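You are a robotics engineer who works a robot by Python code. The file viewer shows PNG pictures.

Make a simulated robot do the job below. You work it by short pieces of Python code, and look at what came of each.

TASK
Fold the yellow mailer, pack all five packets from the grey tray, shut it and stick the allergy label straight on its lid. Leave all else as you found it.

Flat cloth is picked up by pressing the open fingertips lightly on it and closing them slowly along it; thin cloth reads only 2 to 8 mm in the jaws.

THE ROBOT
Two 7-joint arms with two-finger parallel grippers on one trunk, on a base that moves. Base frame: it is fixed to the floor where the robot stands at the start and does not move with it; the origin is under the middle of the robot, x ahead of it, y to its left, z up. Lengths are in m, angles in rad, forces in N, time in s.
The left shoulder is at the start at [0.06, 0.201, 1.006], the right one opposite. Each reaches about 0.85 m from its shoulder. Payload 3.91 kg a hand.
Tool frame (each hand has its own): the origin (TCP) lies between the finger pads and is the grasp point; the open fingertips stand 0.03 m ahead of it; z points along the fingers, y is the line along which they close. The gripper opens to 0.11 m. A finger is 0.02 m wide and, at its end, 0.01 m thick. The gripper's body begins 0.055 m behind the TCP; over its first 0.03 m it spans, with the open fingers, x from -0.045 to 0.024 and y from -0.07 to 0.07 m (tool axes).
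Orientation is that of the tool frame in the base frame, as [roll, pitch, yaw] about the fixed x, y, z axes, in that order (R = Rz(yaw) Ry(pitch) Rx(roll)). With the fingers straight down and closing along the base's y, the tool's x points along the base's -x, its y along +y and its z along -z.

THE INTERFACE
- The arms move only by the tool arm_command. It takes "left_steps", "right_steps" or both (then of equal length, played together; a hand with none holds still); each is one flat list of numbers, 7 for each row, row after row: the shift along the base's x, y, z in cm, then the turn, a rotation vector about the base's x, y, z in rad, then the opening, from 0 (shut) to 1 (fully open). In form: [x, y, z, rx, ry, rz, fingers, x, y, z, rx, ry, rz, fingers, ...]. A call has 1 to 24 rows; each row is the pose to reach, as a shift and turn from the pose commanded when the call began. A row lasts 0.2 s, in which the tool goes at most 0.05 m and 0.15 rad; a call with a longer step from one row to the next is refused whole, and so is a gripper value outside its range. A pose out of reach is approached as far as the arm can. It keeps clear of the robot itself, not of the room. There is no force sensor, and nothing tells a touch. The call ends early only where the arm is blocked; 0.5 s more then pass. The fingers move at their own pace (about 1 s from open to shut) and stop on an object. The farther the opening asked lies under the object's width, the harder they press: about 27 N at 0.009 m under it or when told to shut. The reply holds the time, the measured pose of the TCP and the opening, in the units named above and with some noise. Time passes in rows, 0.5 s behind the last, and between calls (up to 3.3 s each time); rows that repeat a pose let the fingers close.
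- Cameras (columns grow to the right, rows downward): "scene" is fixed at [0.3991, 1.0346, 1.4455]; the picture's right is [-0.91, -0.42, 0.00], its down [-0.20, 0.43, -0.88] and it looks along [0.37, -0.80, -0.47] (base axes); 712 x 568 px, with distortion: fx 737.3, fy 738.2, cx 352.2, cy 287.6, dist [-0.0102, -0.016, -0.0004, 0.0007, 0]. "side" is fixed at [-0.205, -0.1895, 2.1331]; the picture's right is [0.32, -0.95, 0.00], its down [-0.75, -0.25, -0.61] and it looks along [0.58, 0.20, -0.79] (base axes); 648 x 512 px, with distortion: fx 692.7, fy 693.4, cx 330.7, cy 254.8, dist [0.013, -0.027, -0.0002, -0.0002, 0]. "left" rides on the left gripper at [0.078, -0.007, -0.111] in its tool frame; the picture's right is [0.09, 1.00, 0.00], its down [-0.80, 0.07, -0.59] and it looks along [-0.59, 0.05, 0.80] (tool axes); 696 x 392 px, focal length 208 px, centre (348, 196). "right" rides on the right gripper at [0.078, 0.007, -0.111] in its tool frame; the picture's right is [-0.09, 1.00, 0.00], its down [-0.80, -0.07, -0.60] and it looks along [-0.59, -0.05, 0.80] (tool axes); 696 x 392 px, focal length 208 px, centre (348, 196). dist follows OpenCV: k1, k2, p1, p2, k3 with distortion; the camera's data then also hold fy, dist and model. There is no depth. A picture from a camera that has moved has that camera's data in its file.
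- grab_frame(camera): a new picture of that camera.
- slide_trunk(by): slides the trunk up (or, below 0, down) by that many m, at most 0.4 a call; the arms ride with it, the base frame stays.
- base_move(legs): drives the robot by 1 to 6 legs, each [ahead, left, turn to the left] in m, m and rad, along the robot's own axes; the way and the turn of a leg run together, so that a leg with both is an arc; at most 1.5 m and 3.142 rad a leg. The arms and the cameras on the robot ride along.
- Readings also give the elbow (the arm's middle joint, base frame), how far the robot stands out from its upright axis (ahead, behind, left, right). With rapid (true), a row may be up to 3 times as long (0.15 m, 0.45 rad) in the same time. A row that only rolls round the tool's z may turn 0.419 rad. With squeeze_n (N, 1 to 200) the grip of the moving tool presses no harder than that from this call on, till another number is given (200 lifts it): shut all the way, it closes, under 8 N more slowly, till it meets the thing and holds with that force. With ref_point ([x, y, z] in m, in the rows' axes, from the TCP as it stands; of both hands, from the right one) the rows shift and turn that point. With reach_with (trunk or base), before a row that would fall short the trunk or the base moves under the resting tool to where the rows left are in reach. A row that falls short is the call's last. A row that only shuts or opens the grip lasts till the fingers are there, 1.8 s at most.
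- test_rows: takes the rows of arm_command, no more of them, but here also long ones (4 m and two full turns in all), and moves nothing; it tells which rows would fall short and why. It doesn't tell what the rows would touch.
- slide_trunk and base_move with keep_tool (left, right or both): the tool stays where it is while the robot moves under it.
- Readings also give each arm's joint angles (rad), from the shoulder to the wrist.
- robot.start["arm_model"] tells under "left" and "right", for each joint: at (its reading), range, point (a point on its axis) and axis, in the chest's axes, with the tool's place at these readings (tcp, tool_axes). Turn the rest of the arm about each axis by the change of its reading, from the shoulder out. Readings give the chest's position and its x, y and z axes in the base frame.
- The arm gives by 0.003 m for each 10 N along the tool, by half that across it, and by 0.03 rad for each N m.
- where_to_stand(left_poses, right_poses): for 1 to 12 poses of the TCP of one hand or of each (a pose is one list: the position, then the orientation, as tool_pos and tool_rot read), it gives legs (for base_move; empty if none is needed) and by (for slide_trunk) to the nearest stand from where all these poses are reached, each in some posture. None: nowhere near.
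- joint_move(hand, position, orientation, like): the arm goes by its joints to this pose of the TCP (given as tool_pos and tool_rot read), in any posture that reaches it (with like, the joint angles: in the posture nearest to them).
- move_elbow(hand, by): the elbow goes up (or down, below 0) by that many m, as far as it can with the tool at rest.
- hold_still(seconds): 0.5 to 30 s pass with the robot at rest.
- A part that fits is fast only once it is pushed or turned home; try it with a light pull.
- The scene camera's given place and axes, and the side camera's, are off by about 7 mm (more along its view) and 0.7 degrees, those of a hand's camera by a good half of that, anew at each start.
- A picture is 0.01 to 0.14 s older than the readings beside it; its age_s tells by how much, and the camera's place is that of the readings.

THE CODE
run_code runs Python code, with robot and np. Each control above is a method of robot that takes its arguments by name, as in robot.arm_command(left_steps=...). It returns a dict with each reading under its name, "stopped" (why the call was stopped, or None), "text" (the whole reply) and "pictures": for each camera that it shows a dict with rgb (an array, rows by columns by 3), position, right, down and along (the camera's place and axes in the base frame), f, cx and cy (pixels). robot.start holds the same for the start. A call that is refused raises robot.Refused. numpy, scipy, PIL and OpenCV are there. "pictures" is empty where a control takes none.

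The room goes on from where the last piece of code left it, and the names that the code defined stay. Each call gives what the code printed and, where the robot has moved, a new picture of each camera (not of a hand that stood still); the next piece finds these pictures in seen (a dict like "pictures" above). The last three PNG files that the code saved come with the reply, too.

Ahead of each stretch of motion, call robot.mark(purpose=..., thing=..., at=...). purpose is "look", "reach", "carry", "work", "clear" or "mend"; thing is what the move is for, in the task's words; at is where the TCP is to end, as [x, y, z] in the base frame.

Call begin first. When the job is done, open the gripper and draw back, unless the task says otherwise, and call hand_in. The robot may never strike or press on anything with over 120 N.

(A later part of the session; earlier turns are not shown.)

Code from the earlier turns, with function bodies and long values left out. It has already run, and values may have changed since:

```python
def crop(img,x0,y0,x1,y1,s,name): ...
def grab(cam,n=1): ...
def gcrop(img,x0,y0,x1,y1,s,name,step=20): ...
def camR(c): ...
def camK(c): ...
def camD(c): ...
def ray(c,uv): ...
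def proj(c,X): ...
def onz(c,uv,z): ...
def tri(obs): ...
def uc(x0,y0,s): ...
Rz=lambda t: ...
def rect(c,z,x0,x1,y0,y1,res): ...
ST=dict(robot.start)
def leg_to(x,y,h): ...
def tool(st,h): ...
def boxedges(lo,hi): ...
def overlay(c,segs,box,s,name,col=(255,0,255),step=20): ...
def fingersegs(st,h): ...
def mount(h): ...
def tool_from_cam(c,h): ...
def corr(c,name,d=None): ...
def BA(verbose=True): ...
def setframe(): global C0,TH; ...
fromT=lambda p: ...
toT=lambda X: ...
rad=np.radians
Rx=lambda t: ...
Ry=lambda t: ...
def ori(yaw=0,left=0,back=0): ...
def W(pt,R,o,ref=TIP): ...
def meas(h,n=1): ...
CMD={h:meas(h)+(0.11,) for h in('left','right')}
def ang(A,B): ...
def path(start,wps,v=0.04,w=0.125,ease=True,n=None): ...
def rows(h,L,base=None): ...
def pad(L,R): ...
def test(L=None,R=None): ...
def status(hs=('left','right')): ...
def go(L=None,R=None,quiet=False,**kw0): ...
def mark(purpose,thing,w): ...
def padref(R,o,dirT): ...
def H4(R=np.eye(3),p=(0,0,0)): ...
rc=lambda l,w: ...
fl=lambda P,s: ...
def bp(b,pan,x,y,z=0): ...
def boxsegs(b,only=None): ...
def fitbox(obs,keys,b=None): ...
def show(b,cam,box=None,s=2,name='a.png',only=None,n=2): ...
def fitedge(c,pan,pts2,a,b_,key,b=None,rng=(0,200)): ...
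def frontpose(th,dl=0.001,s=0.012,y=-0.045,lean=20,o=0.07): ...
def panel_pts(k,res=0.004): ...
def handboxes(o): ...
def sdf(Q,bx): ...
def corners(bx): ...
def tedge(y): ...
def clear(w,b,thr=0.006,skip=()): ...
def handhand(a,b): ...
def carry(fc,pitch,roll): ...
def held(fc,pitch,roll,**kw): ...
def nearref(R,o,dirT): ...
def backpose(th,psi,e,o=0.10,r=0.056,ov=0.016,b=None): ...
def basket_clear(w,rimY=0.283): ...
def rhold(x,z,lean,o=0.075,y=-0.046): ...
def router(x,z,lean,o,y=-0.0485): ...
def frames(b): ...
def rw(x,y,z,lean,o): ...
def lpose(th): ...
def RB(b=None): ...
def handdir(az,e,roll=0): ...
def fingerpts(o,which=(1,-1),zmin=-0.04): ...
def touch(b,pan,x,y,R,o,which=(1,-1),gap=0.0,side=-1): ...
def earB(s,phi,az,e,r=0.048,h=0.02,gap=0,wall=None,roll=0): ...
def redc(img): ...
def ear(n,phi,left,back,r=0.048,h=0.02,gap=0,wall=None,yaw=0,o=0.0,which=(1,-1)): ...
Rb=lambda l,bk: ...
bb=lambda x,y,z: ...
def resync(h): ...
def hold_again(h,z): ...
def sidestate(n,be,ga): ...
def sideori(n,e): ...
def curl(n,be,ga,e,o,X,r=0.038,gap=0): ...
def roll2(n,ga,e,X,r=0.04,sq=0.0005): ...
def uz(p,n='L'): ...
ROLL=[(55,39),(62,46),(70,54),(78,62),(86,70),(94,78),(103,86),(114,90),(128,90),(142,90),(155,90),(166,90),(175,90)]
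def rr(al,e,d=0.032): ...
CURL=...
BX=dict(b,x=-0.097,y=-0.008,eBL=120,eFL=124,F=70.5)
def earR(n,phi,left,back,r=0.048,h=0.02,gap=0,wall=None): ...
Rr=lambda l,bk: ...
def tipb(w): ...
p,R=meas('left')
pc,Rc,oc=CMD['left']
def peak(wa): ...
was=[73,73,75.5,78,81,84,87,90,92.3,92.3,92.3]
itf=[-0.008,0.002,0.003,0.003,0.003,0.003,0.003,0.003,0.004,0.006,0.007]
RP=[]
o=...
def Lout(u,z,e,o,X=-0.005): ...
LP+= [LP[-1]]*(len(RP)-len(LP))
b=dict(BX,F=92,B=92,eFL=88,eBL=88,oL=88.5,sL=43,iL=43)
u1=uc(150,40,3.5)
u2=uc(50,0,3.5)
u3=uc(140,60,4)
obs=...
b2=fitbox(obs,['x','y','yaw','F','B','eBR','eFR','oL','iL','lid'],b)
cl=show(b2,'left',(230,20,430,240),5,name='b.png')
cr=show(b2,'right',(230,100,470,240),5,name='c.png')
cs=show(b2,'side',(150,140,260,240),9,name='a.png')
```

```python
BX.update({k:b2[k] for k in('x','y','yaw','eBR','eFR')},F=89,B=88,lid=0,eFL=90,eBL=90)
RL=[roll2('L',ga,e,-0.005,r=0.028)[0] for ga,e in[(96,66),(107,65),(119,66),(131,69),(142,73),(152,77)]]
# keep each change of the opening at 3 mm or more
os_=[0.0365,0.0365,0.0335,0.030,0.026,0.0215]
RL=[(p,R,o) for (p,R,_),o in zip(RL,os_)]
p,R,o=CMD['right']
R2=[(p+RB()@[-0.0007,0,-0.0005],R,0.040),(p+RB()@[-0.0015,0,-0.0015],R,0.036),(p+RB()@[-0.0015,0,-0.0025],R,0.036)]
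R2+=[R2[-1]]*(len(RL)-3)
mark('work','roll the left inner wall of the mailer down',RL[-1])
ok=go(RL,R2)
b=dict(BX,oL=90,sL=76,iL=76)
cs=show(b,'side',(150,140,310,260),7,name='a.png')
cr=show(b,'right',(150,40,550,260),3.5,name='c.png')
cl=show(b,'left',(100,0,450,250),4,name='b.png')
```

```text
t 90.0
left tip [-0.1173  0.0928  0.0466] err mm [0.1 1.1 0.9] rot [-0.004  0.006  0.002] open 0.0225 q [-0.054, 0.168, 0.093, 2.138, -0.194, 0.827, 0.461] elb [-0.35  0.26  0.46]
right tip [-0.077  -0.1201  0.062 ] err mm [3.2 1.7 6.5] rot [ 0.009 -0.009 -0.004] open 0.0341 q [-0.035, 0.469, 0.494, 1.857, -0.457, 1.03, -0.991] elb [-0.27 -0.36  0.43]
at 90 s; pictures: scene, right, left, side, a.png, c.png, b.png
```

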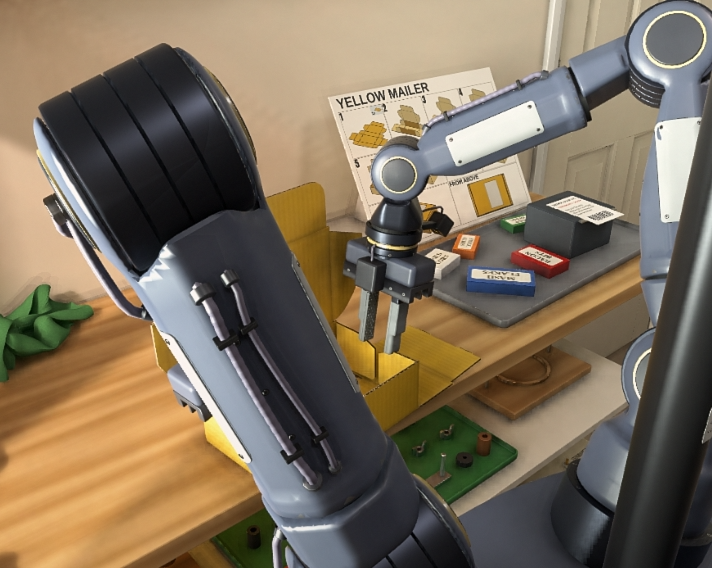

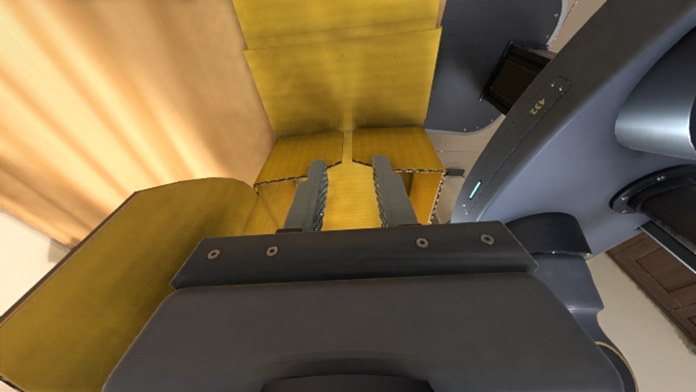

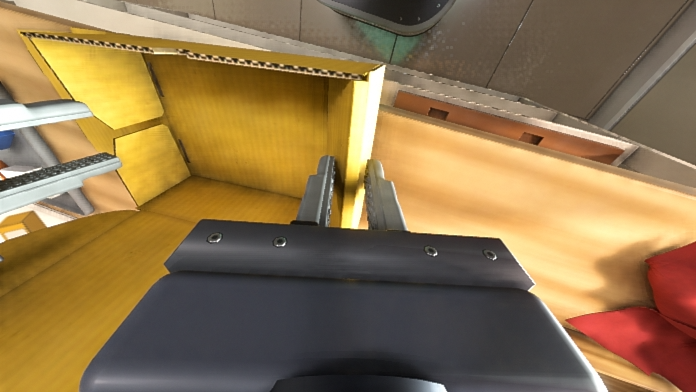

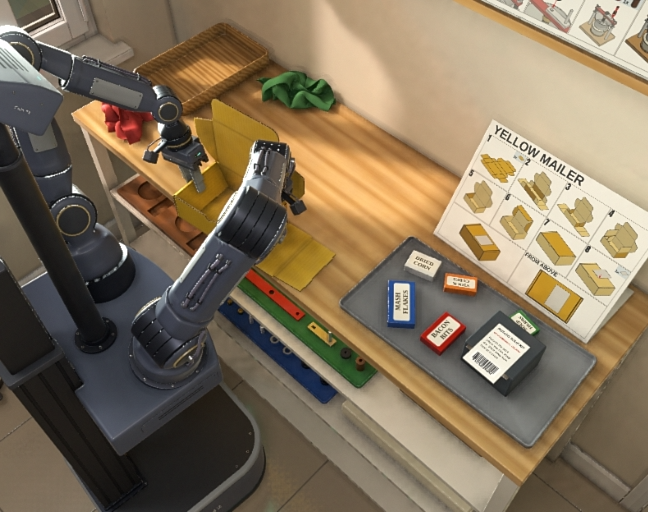

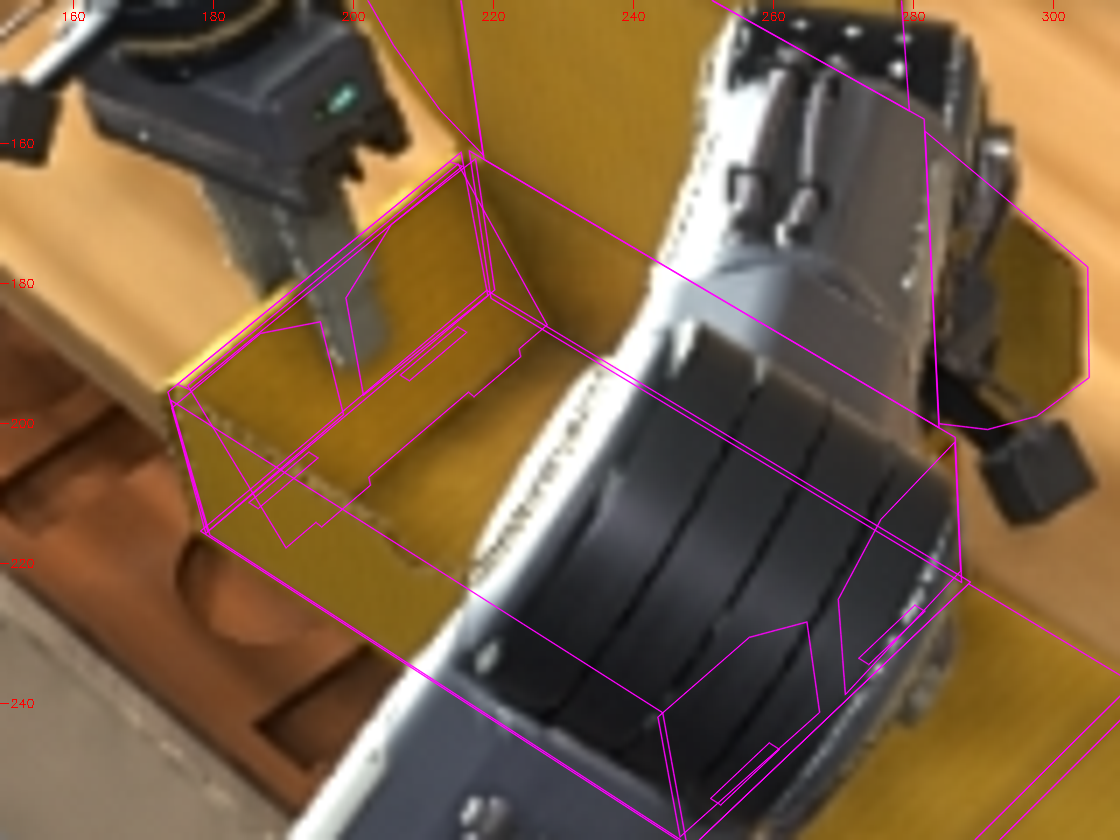

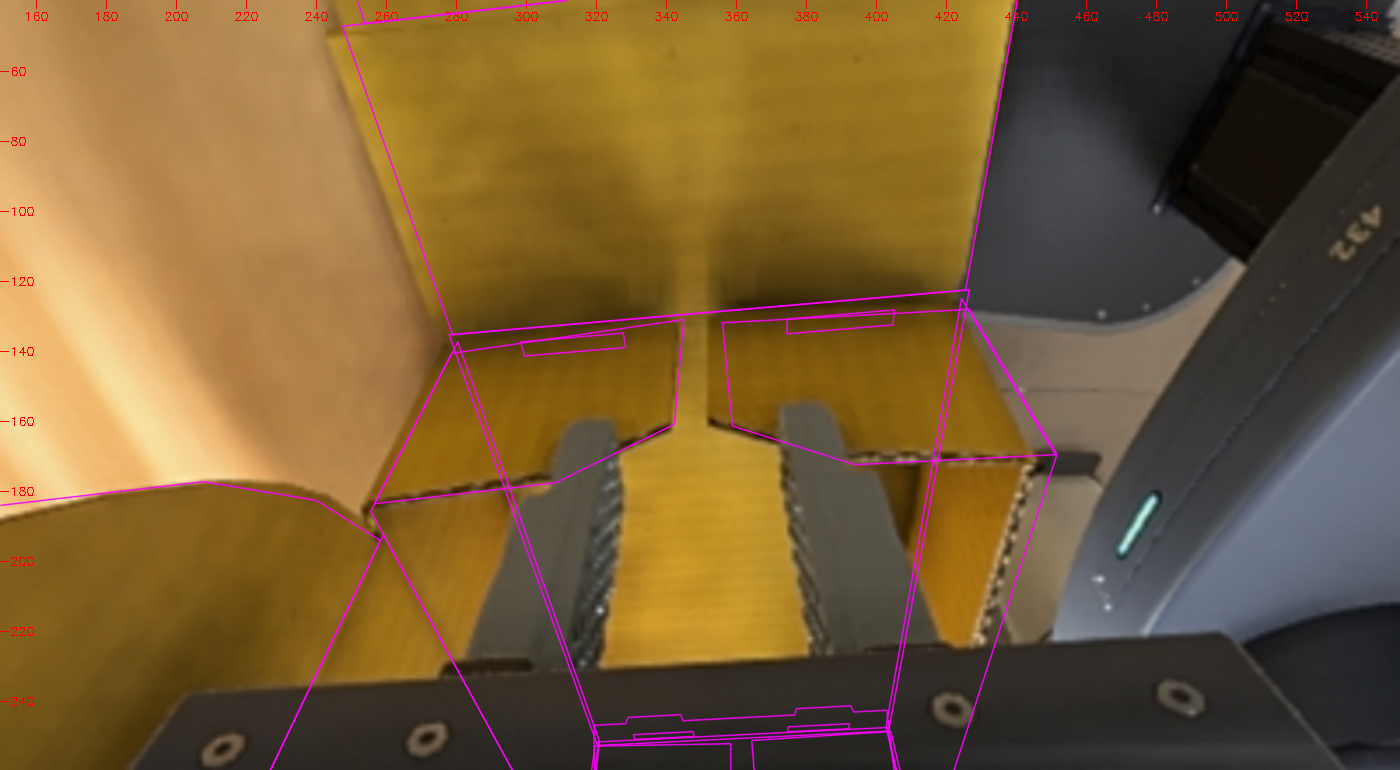

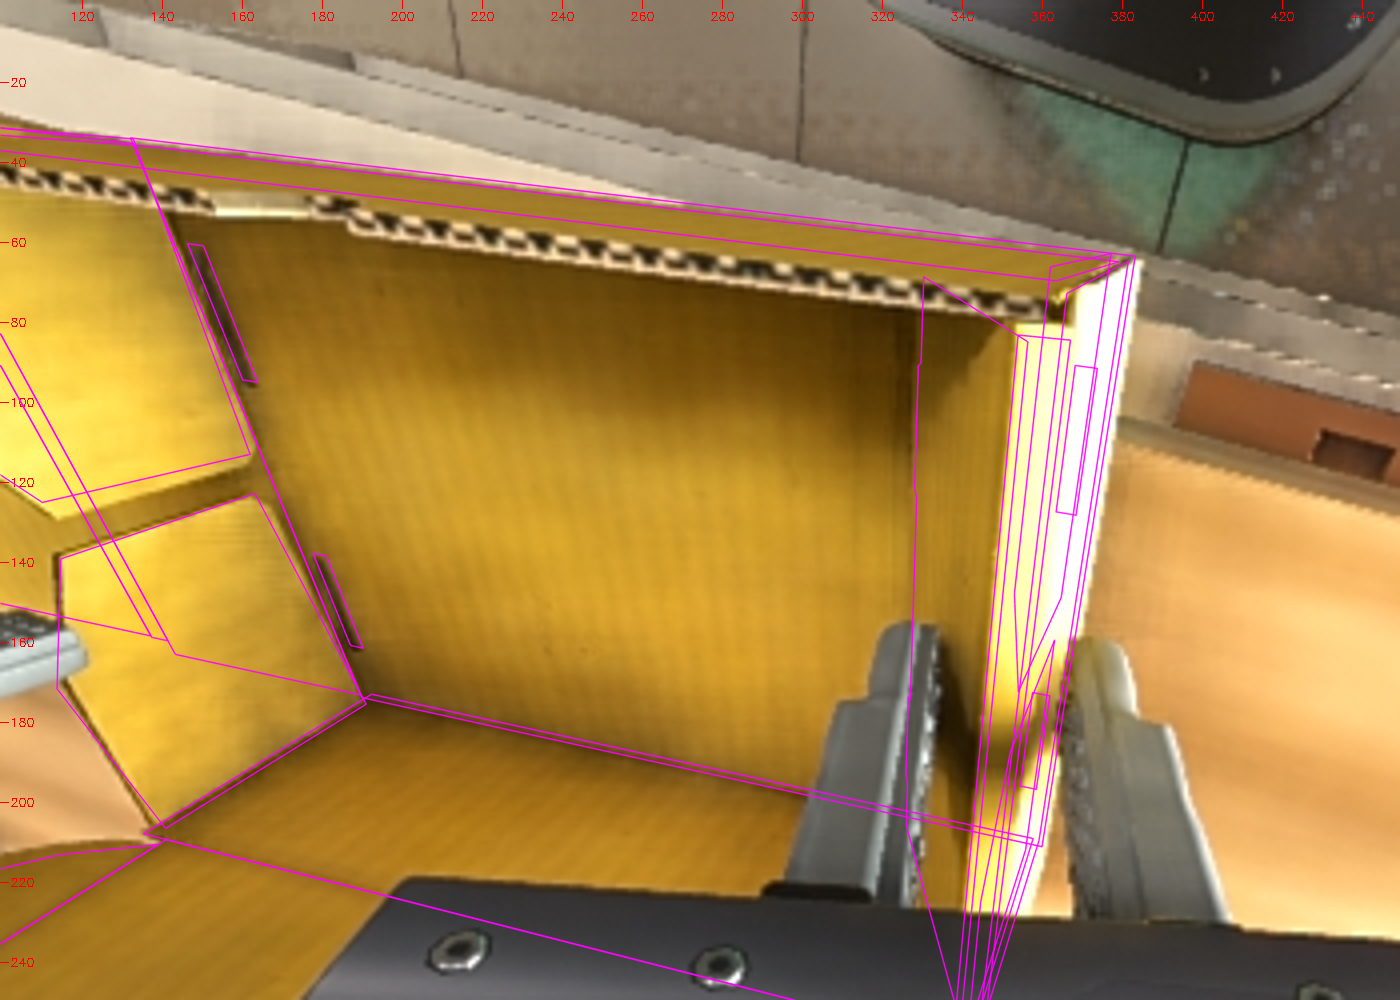

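```python
RL=[roll2('L',ga,e,-0.005,r=0.028)[0] for ga,e in[(161,81),(170,85),(177,89)]]
RL=[(p,R,o) for (p,R,_),o in zip(RL,[0.017,0.0125,0.008])]
R90=sideori('L',90)
RL+=[W(bb(-0.005,0.113-0.0032,0.043),R90,0.003),W(bb(-0.005,0.113-0.0032,0.043),R90,0.0),W(bb(-0.005,0.113-0.0032,0.040),R90,0.0),W(bb(-0.005,0.113-0.0032,0.038),R90,0.0)]
for w in RL: print(uz(w[0]+w[1]@[0,-w[2]/2,0.03]),uz(w[0]+w[1]@[0,w[2]/2,0.03]),handhand(w,CMD['right']))
mark('work','press the left inner wall of the mailer home',RL[-1])
ok=go(RL,None)
print(ST['text'])
b=dict(BX,oL=90,sL=90,iL=90,F=91)
cs=show(b,'side',(150,140,310,260),7,name='a.png')
cr=show(None,'scene',(120,300,420,520),4,name='c.png')
cl=show(b,'left',(200,0,450,250),4,name='b.png')
```

```text
[-0.005 -0.016  0.046] [-0.005  0.     0.043] (0.138, 'body/motor')
[-0.005 -0.012  0.044] [-0.005  0.     0.043] (0.134, 'body/motor')
[-0.005 -0.008  0.043] [-0.005 -0.     0.043] (0.129, 'body/motor')
[-0.005 -0.005  0.043] [-0.005 -0.002  0.043] (0.128, 'body/motor')
[-0.005 -0.003  0.043] [-0.005 -0.003  0.043] (0.128, 'body/motor')
[-0.005 -0.003  0.04 ] [-0.005 -0.003  0.04 ] (0.128, 'body/motor')
[-0.005 -0.003  0.038] [-0.005 -0.003  0.038] (0.128, 'body/motor')
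t 91.9
left tip [-0.1186  0.0974  0.0445] err mm [-0.1 -0.9  6.5] rot [-0.005  0.005  0.   ] open 0.0089 q [-0.201, 0.243, 0.086, 2.098, -0.435, 0.955, 0.756] elb [-0.33  0.24  0.46]
right tip [-0.0769 -0.1204  0.0621] err mm [3.3 1.4 6.5] rot [ 0.009 -0.01  -0.004] open 0.0341 q [-0.035, 0.469, 0.494, 1.857, -0.457, 1.028, -0.99] elb [-0.27 -0.36  0.43]
t: 91.9
left_tool_pos: [0.7792, 0.4945, 0.9346]
left_tool_rot: [-3.138, -0.003, 2.816]
left_opening: 0.0089
left_joint angles: [-0.201, 0.243, 0.086, 2.098, -0.435, 0.955, 0.756]
left_elbow: [0.6589, 0.7217, 1.3199]
right_tool_pos: [0.7098, 0.2757, 0.9535]
right_tool_rot: [-3.13, 0.145, -1.899]
right_opening: 0.0341
right_joint angles: [-0.035, 0.469, 0.494, 1.857, -0.457, 1.028, -0.99]
right_elbow: [0.4295, 0.164, 1.2901]
left joints allow a turn about the tool's z of: [4.363, -3.84]
trunk travel left (down, up): [-0.451, 0.139]
robot x, y, heading: [0.3914, 0.5287, -0.511]
stands out: [0.462, 0.287, 0.368, 0.374]
chest position: [0.3932, 0.5293, 1.0074]
chest axes: [[0.8701, -0.4929, -0.0004], [0.4929, 0.8701, 0.0001], [0.0003, -0.0003, 1.0]]
at 92 s; pictures: scene, left, side, a.png, c.png, b.png
```

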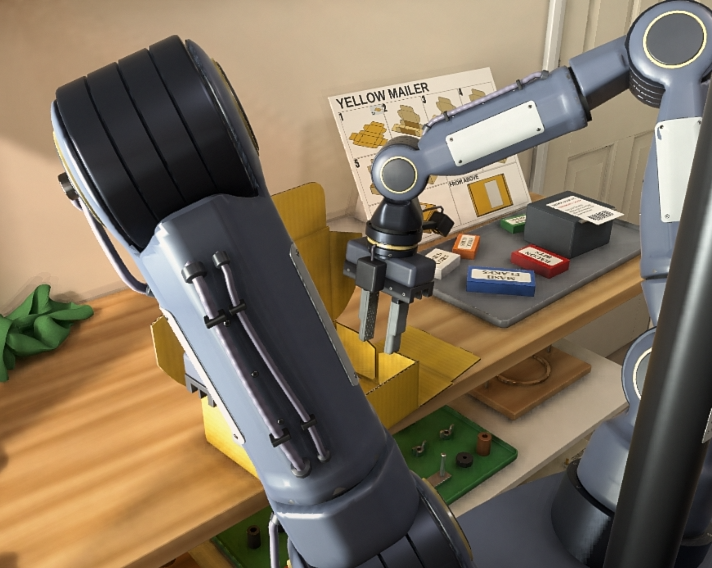

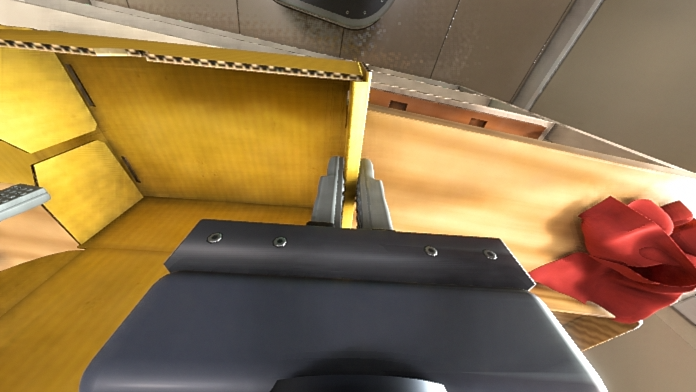

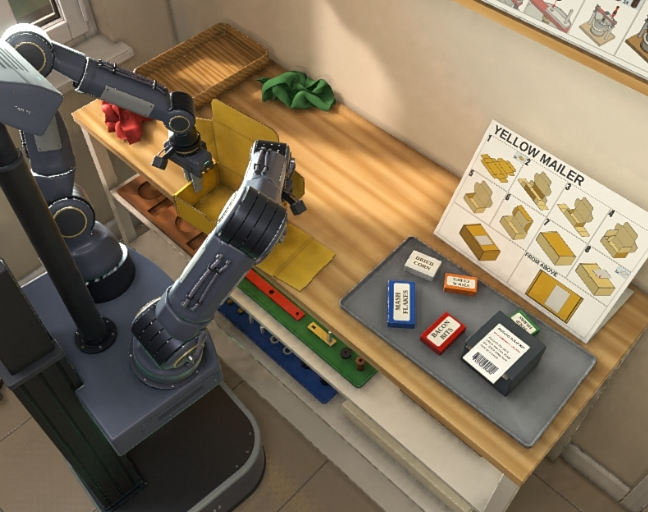

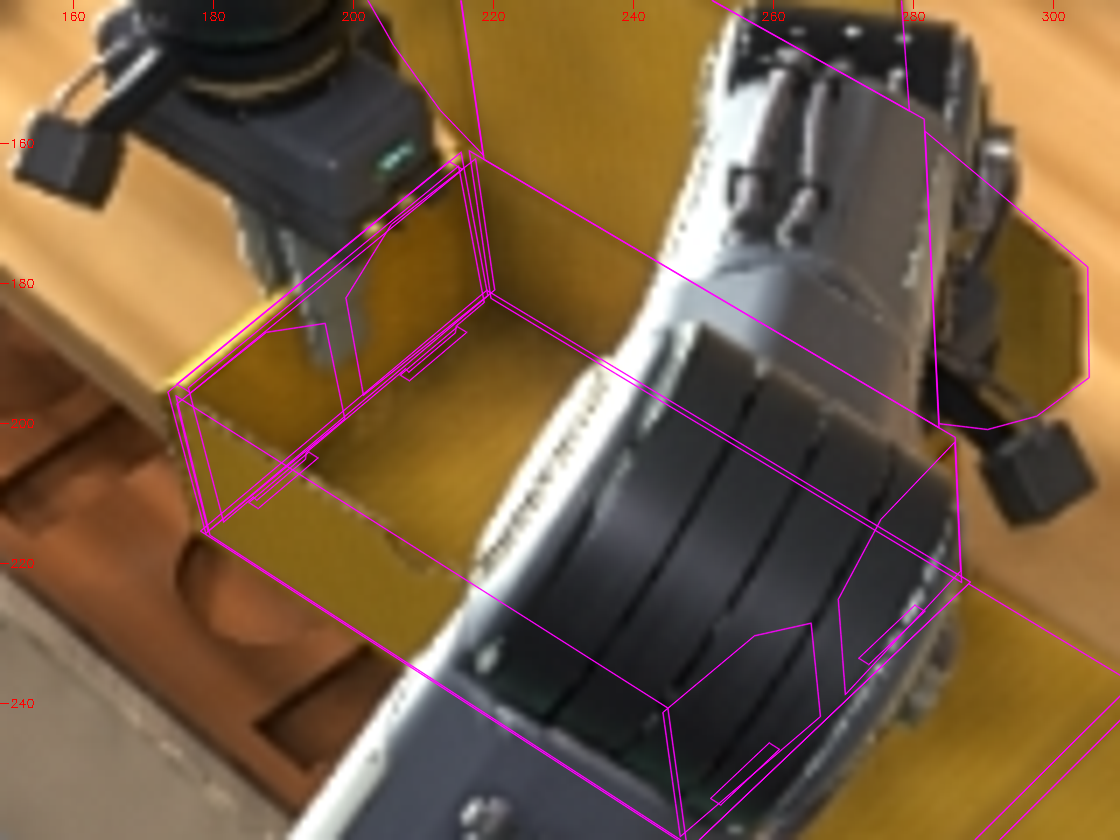

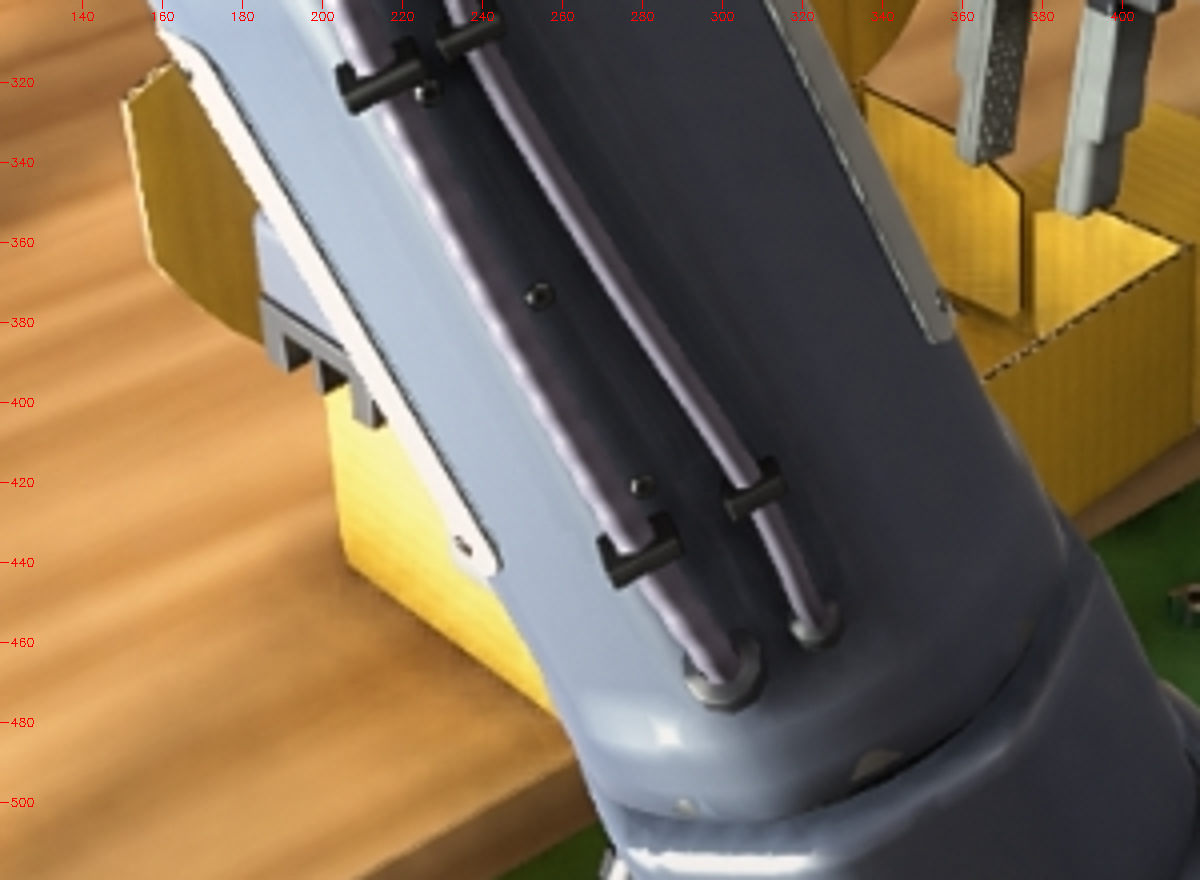

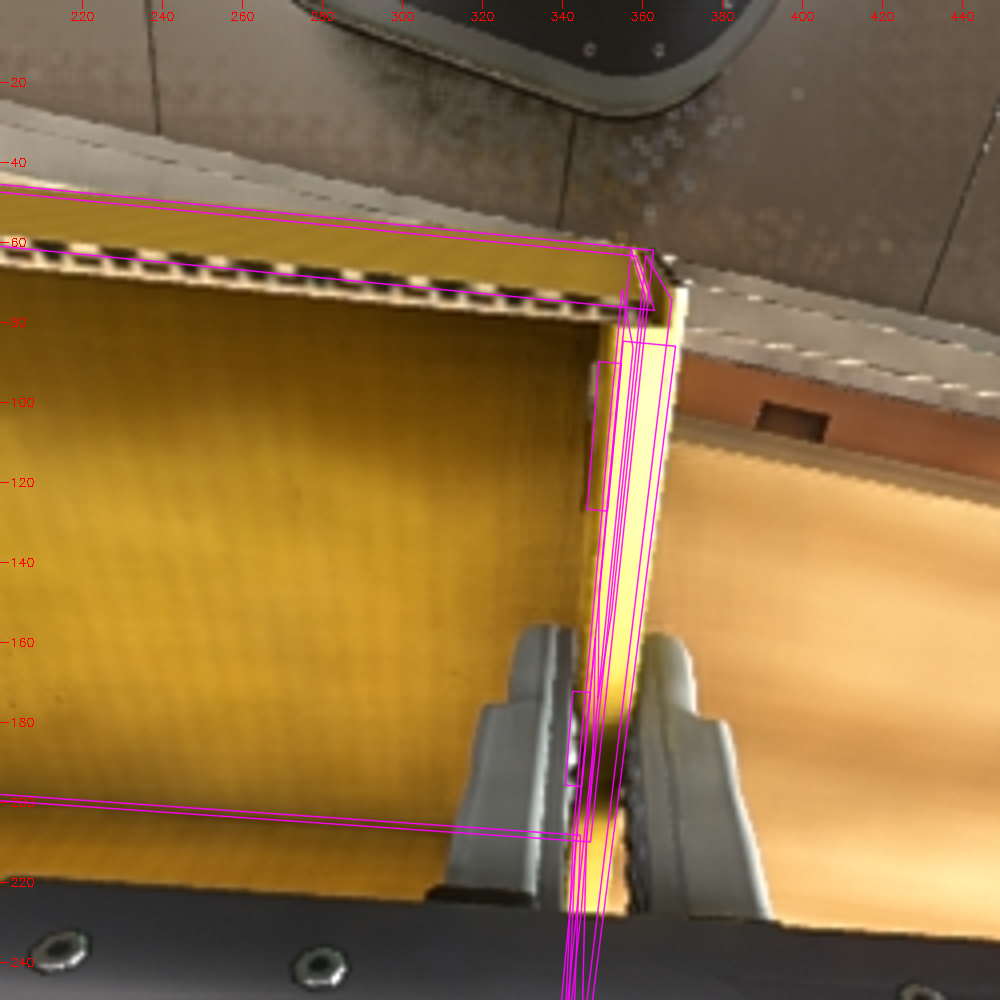

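```python
BX.update(oL=90,sL=90,iL=90,F=88,B=87)
cl=show(None,'left',(320,60,390,160),10,name='b.png',n=4)
B0=dict(BX);B1=dict(BX,yaw=-4.0,x=-0.096,y=-0.006)
def withbox(b,f):
    global BX
    old=dict(BX);BX.update(b)
    try: return f()
    finally: BX.clear();BX.update(old)
def lerpb(b0,b1,t): return {k:b0[k]+(b1[k]-b0[k])*t for k in b0}
Lp=lambda z,o:W(bb(-0.005,0.113-0.0035,z),sideori('L',90),o)
ts=[0,0,0.08,0.3,0.6,0.85,1,1]
LY=[withbox(lerpb(B0,B1,t),lambda:Lp(0.042 if i==0 else 0.0445,0)) for i,t in enumerate(ts)]
LY+=[withbox(B1,lambda:Lp(0.0445,o)) for o in(0.02,0.032,0.032,0.032,0.032)]
p,R,o=CMD['right']
wps=[(p+[0,-0.002,0.028],R,o)]+withbox(B1,lambda:[W(bb(-0.02,-0.19,0.10),RB()@ori(60,left=-20),0.02),W(bb(-0.045,-0.27,0.075),RB()@ori(25,left=-35),0.0),W(bb(-0.052,-0.305,0.03),sideori('R',47),0.0)])
RY=path(CMD['right'],wps,v=0.03,w=0.14)
print(len(RY),len(LY))
for i,w in enumerate(RY):
    b=lerpb(B0,B1,ts[min(i,len(ts)-1)])
    print(withbox(b,lambda:tipb(w)),clear(w,b,0.012),handhand(LY[min(i,len(LY)-1)],w), np.round(w[0]+w[1]@[0.088,0,-0.123],3))
test(LY,RY)
for st in CURL:
    w,b=withbox(B1,lambda:curl('R',*st));print(st[:5],withbox(B1,lambda:tipb(w)),clear(w,b,0.008))
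```

```text
16 13
[-0.002 -0.115  0.077] ['eBR/f-tip 9.6', 'eFR/f+tip 8.0'] (0.129, 'body/motor') [-0.063 -0.23   0.216]
[-0.004 -0.118  0.087] [] (0.133, 'body/motor') [-0.072 -0.238  0.224]
[-0.01  -0.126  0.092] [] (0.144, 'body/motor') [-0.09  -0.252  0.224]
[-0.015 -0.139  0.095] [] (0.16, 'body/motor') [-0.113 -0.268  0.224]
[-0.017 -0.156  0.098] [] (0.181, 'body/motor') [-0.137 -0.285  0.222]
[-0.019 -0.174  0.099] [] (0.202, 'body/motor') [-0.161 -0.302  0.22 ]
[-0.02  -0.191  0.1  ] [] (0.221, 'body/body') [-0.182 -0.315  0.218]
[-0.027 -0.207  0.099] [] (0.237, 'body/f+tip') [-0.197 -0.331  0.213]
[-0.033 -0.224  0.095] [] (0.256, 'body/f+tip') [-0.212 -0.347  0.205]
[-0.038 -0.242  0.088] [] (0.276, 'body/f+tip') [-0.226 -0.363  0.196]
[-0.043 -0.259  0.081] [] (0.296, 'body/f+tip') [-0.239 -0.377  0.186]
[-0.046 -0.273  0.073] [] (0.313, 'body/f+tip') [-0.249 -0.386  0.178]
[-0.049 -0.285  0.062] [] (0.327, 'body/f+tip') [-0.256 -0.394  0.169]
[-0.051 -0.295  0.048] [] (0.342, 'body/f+tip') [-0.261 -0.4    0.157]
[-0.052 -0.302  0.036] [] (0.352, 'body/f+tip') [-0.263 -0.403  0.147]
[-0.052 -0.305  0.03 ] [] (0.357, 'body/f+tip') [-0.264 -0.405  0.142]
every row is in reach
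(0, 0, 47, 0, -0.05) [-0.05  -0.248 -0.043] ['iR/f+ 3.0']
(5, 4, 46, 0, -0.05) [-0.05  -0.247 -0.019] ['iR/f+ -0.6']
(12, 10, 45, 0, -0.047) [-0.047 -0.242  0.008] ['iR/f+ -0.6']
(20, 16, 43, 0, -0.03) [-0.03  -0.231  0.035] ['iR/f+ -0.1']
(29, 22, 41, 0.012, -0.012) [-0.012 -0.217  0.055] ['iR/f+tip 0.3']
(39, 29, 39, 0.028, -0.005) [-0.005 -0.204  0.066] ['iR/f+tip 0.4']
(49, 35, 38, 0.042, -0.005) [-0.005 -0.187  0.072] ['iR/f+tip 1.1']
(59, 41, 38, 0.052, -0.005) [-0.005 -0.168  0.076] ['iR/f+tip 0.9']
(68, 45, 38, 0.055, -0.005) [-0.005 -0.149  0.078] ['iR/f+tip 0.6']
(77, 49, 38, 0.056, -0.005) [-0.005 -0.13   0.077] ['iR/f+tip 0.2']
(84, 52, 38, 0.056, -0.005) [-0.005 -0.108  0.082] ['oR/f-tip 5.1', 'iR/f+tip 0.2']
at 92 s; pictures: scene, side, b.png
```

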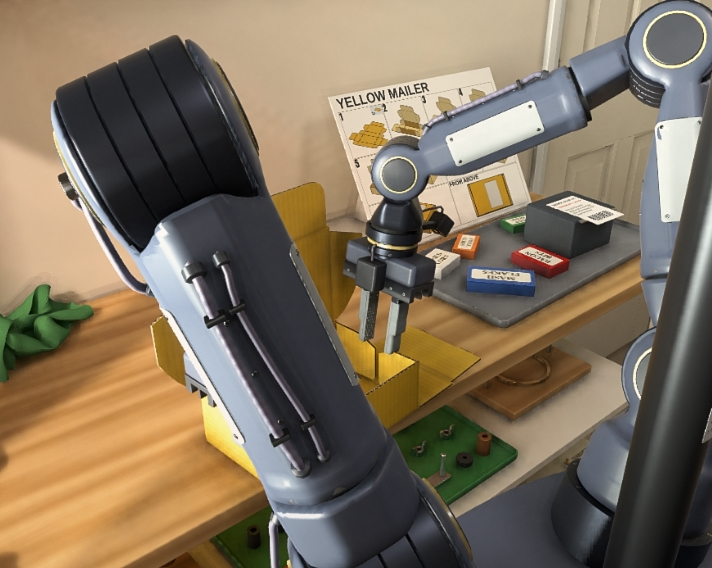

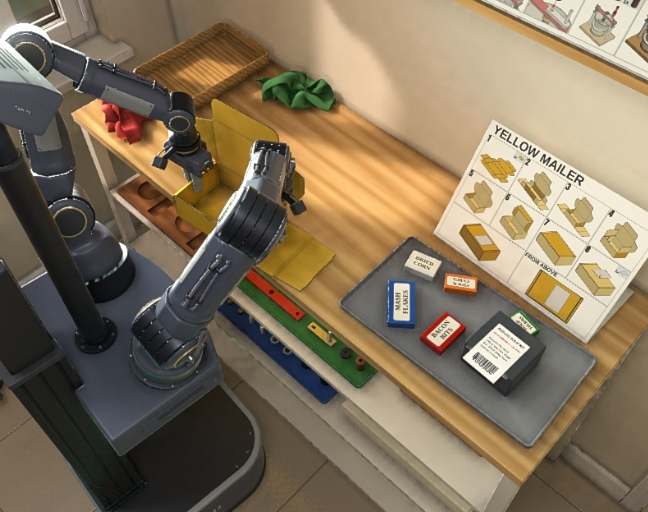

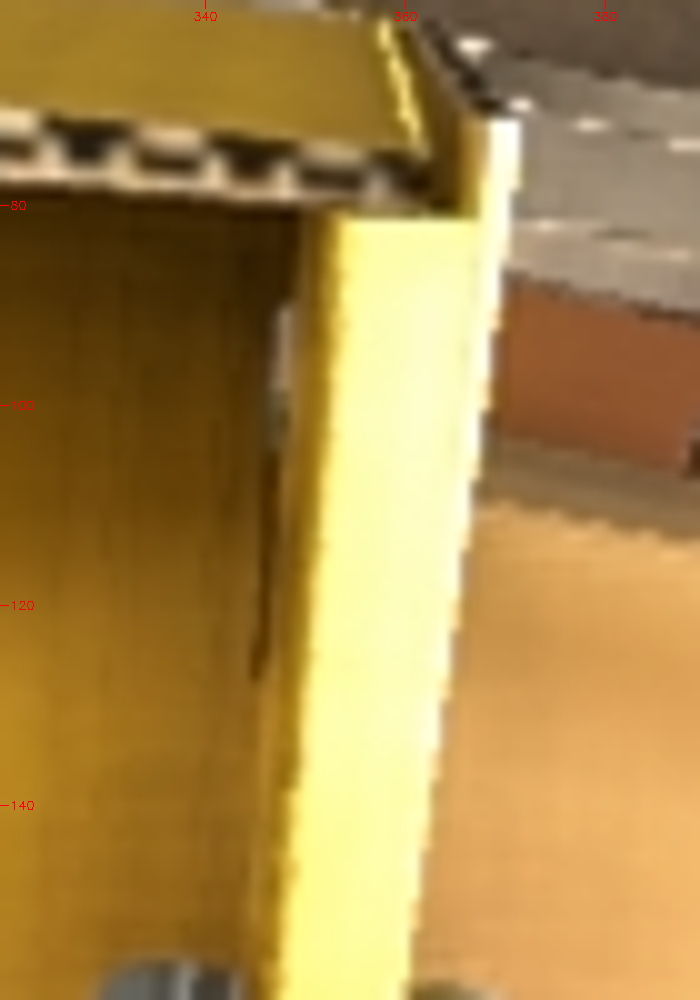

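```python
mark('carry','turn the mailer so its right side panel overhangs',LY[-1])
ok=go(LY,RY)
BX.update(B1)
cs=show(BX,'side',(140,60,420,340),4,name='a.png')
cr=show(BX,'right',s=2,name='c.png')
cl=show(BX,'left',(50,0,450,250),3.5,name='b.png')
```

```text
t 96.2
left tip [-0.094   0.1032  0.0459] err mm [-0.6 -0.4  1.4] rot [-0.005  0.007 -0.003] open 0.0321 q [-0.15, 0.288, 0.106, 2.014, -0.44, 0.983, 0.485] elb [-0.32  0.25  0.45]
right tip [-0.1687 -0.307   0.0295] err mm [ 0.4 -0.4 -0.5] rot [-0.004 -0.004 -0.   ] open 0.0 q [0.616, 0.199, 0.007, 2.096, 0.384, 1.087, -0.801] elb [-0.37 -0.4   0.44]
at 96 s; pictures: scene, right, left, side, a.png, c.png, b.png
```

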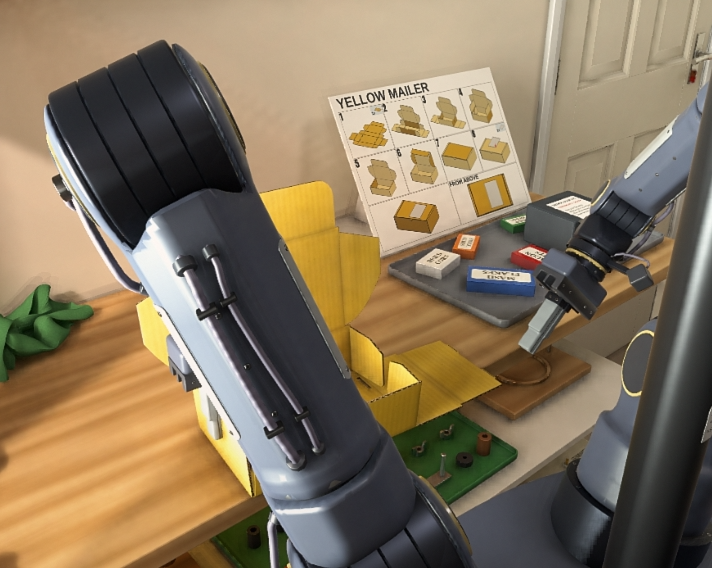

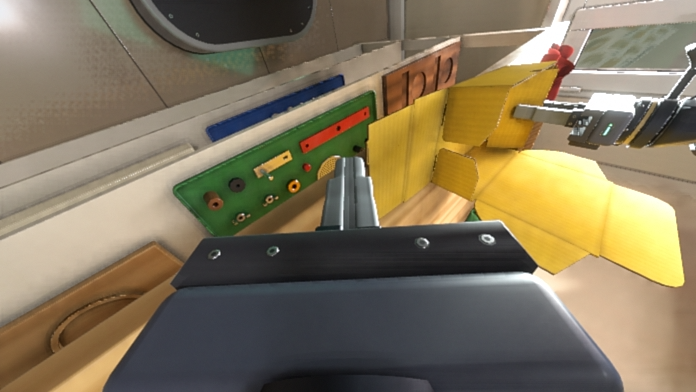

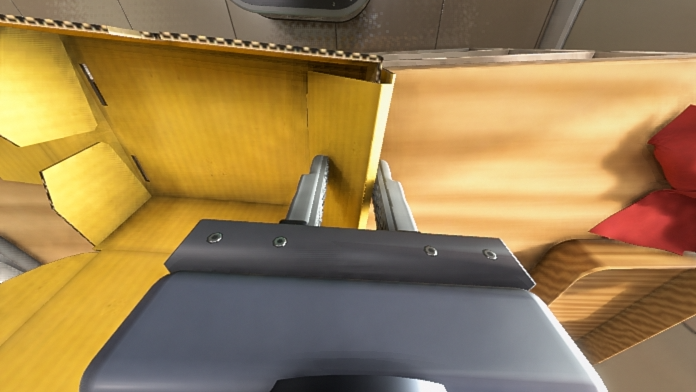

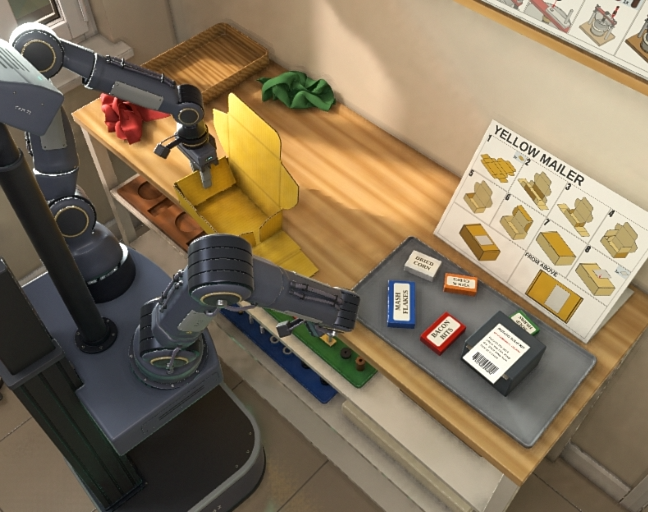

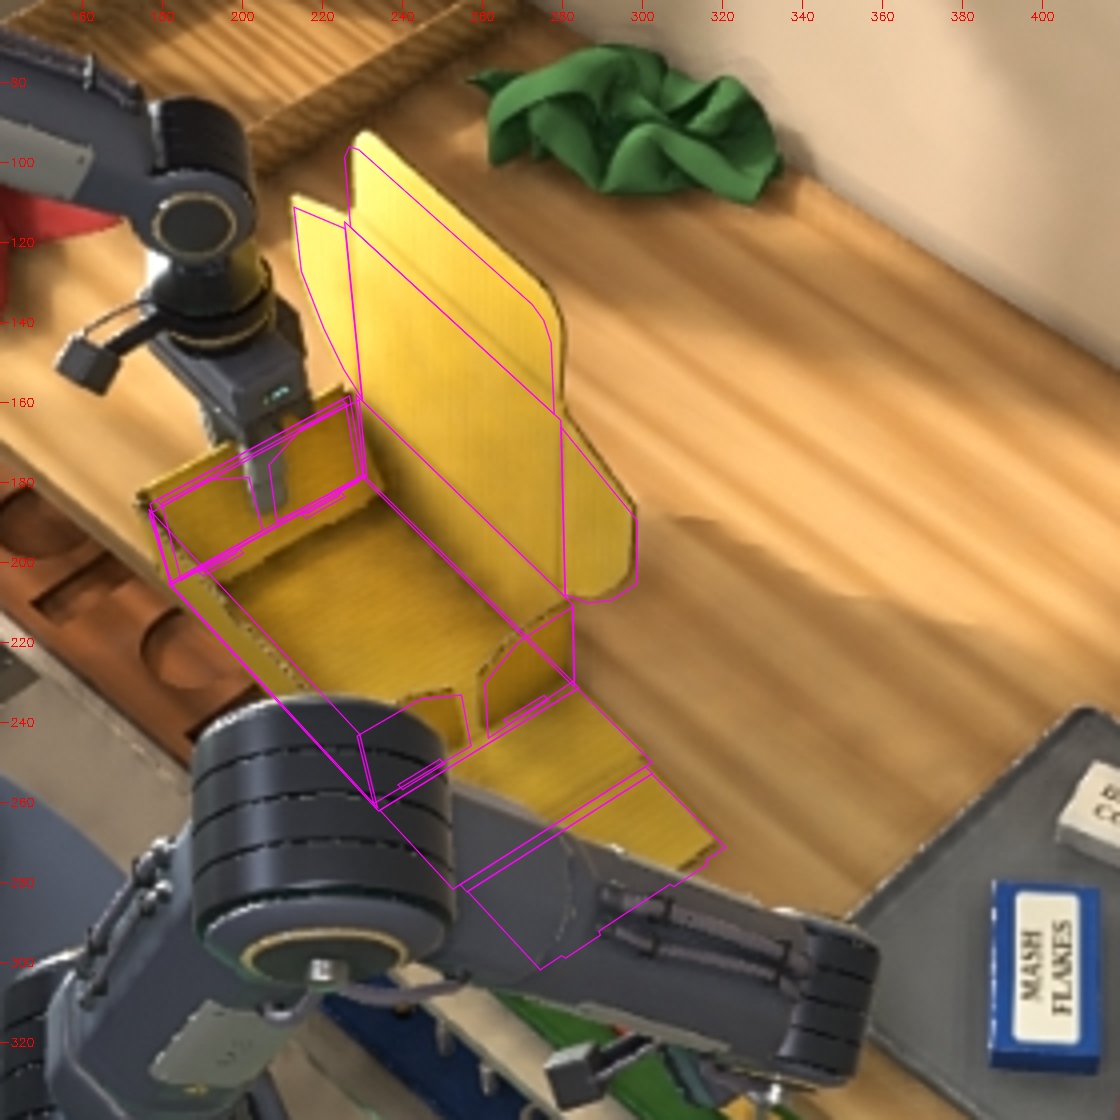

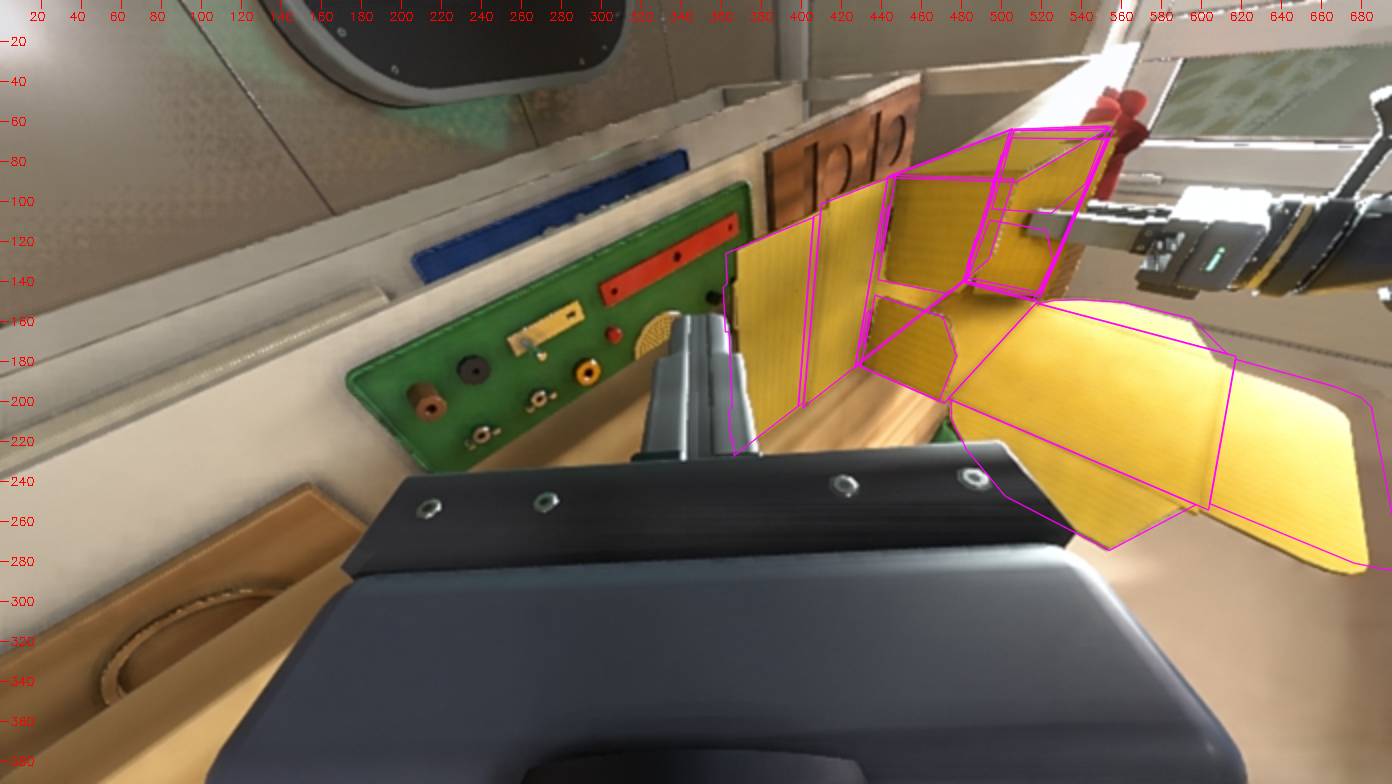

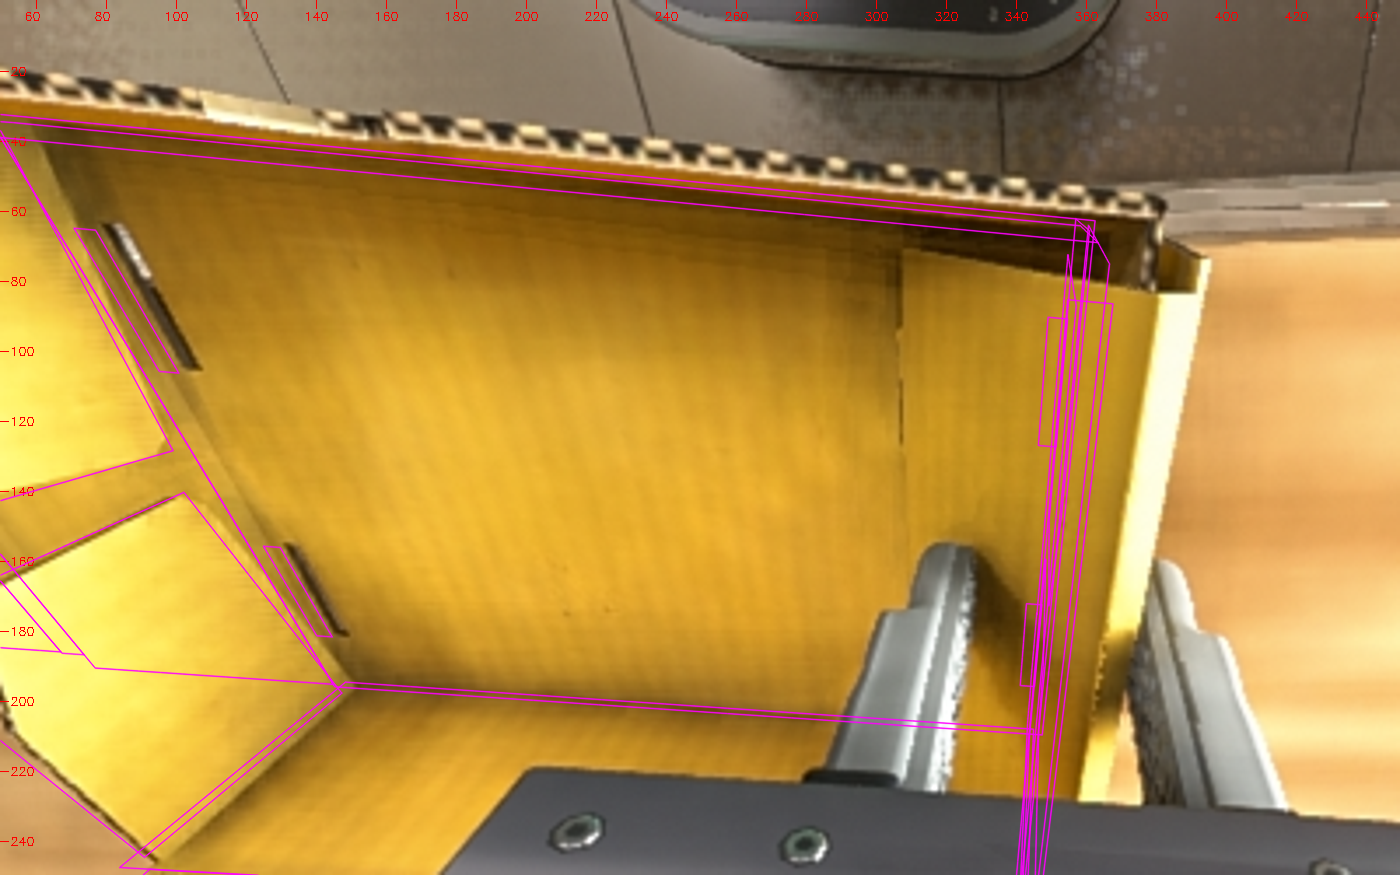

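```python
u2=uc(50,0,3.5);u3=uc(140,60,4)
obs=[(cl,('base',-0.025,-0.1048),u2(201,370)),(cl,('base',-0.051,-0.1048),u2(124,224)),(cl,('base',0.025,-0.1048),u2(294,544)),(cl,('base',0.051,-0.1048),u2(348,635)),
(cl,('F',0.07,-0.11,-0.00125),u2(1162,207)),(cl,('oL',0.072,0.071,-0.00125),u2(1203,261)),(cl,('iL',0.0683,0.0655,-0.0025),u2(903,249)),(cl,('iL',0,0.0655,-0.0025),u2(1160,293)),
(cl,('eBR',0.067,0.004),u2(185,493)),(cl,('eBR',0,0.068),u2(160,860)),
(cs,('dL',0.061,-0.108),u3(293,197)),(cs,('oR',0.072,0.071),u3(653,765)),(cs,('base',-0.072,0.113),u3(172,580)),(cs,('base',0.072,-0.113),u3(577,686)),(cs,('B',0.072,-0.11),u3(574,601))]
b2=fitbox(obs,['x','y','yaw','F','B','eBR','oL','iL','sL','lid'],dict(BX,oL=82,sL=74,iL=74))
cl=show(b2,'left',(270,40,420,240),5,name='b.png',n=4)
cs=show(b2,'side',(150,140,310,260),7,name='a.png')
c2=show(b2,'scene',(170,370,300,520),7,name='c.png')
```

```text
{'x': -0.0972, 'y': 0.0006, 'yaw': -4.1091, 'F': 86.2894, 'B': 86.0396, 'eBR': 81.5943, 'oL': 85.8638, 'iL': 87.7535, 'sL': 57.2473, 'lid': -1.3811} res [-1.6 -3.4  0.1  1.9  2.5  1.5 -0.2 -1.9 -3.1 -0.4  0.6 -0.2  0.1 -2.5 -0.7  3.8 -0.1 -1.1  2.6 -1.1  0.2  0.4 -2.7 -2.  -3.  -0.6 -1.9 -0.9 -2.4 -0.8]
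at 96 s; pictures: b.png, a.png, c.png
```

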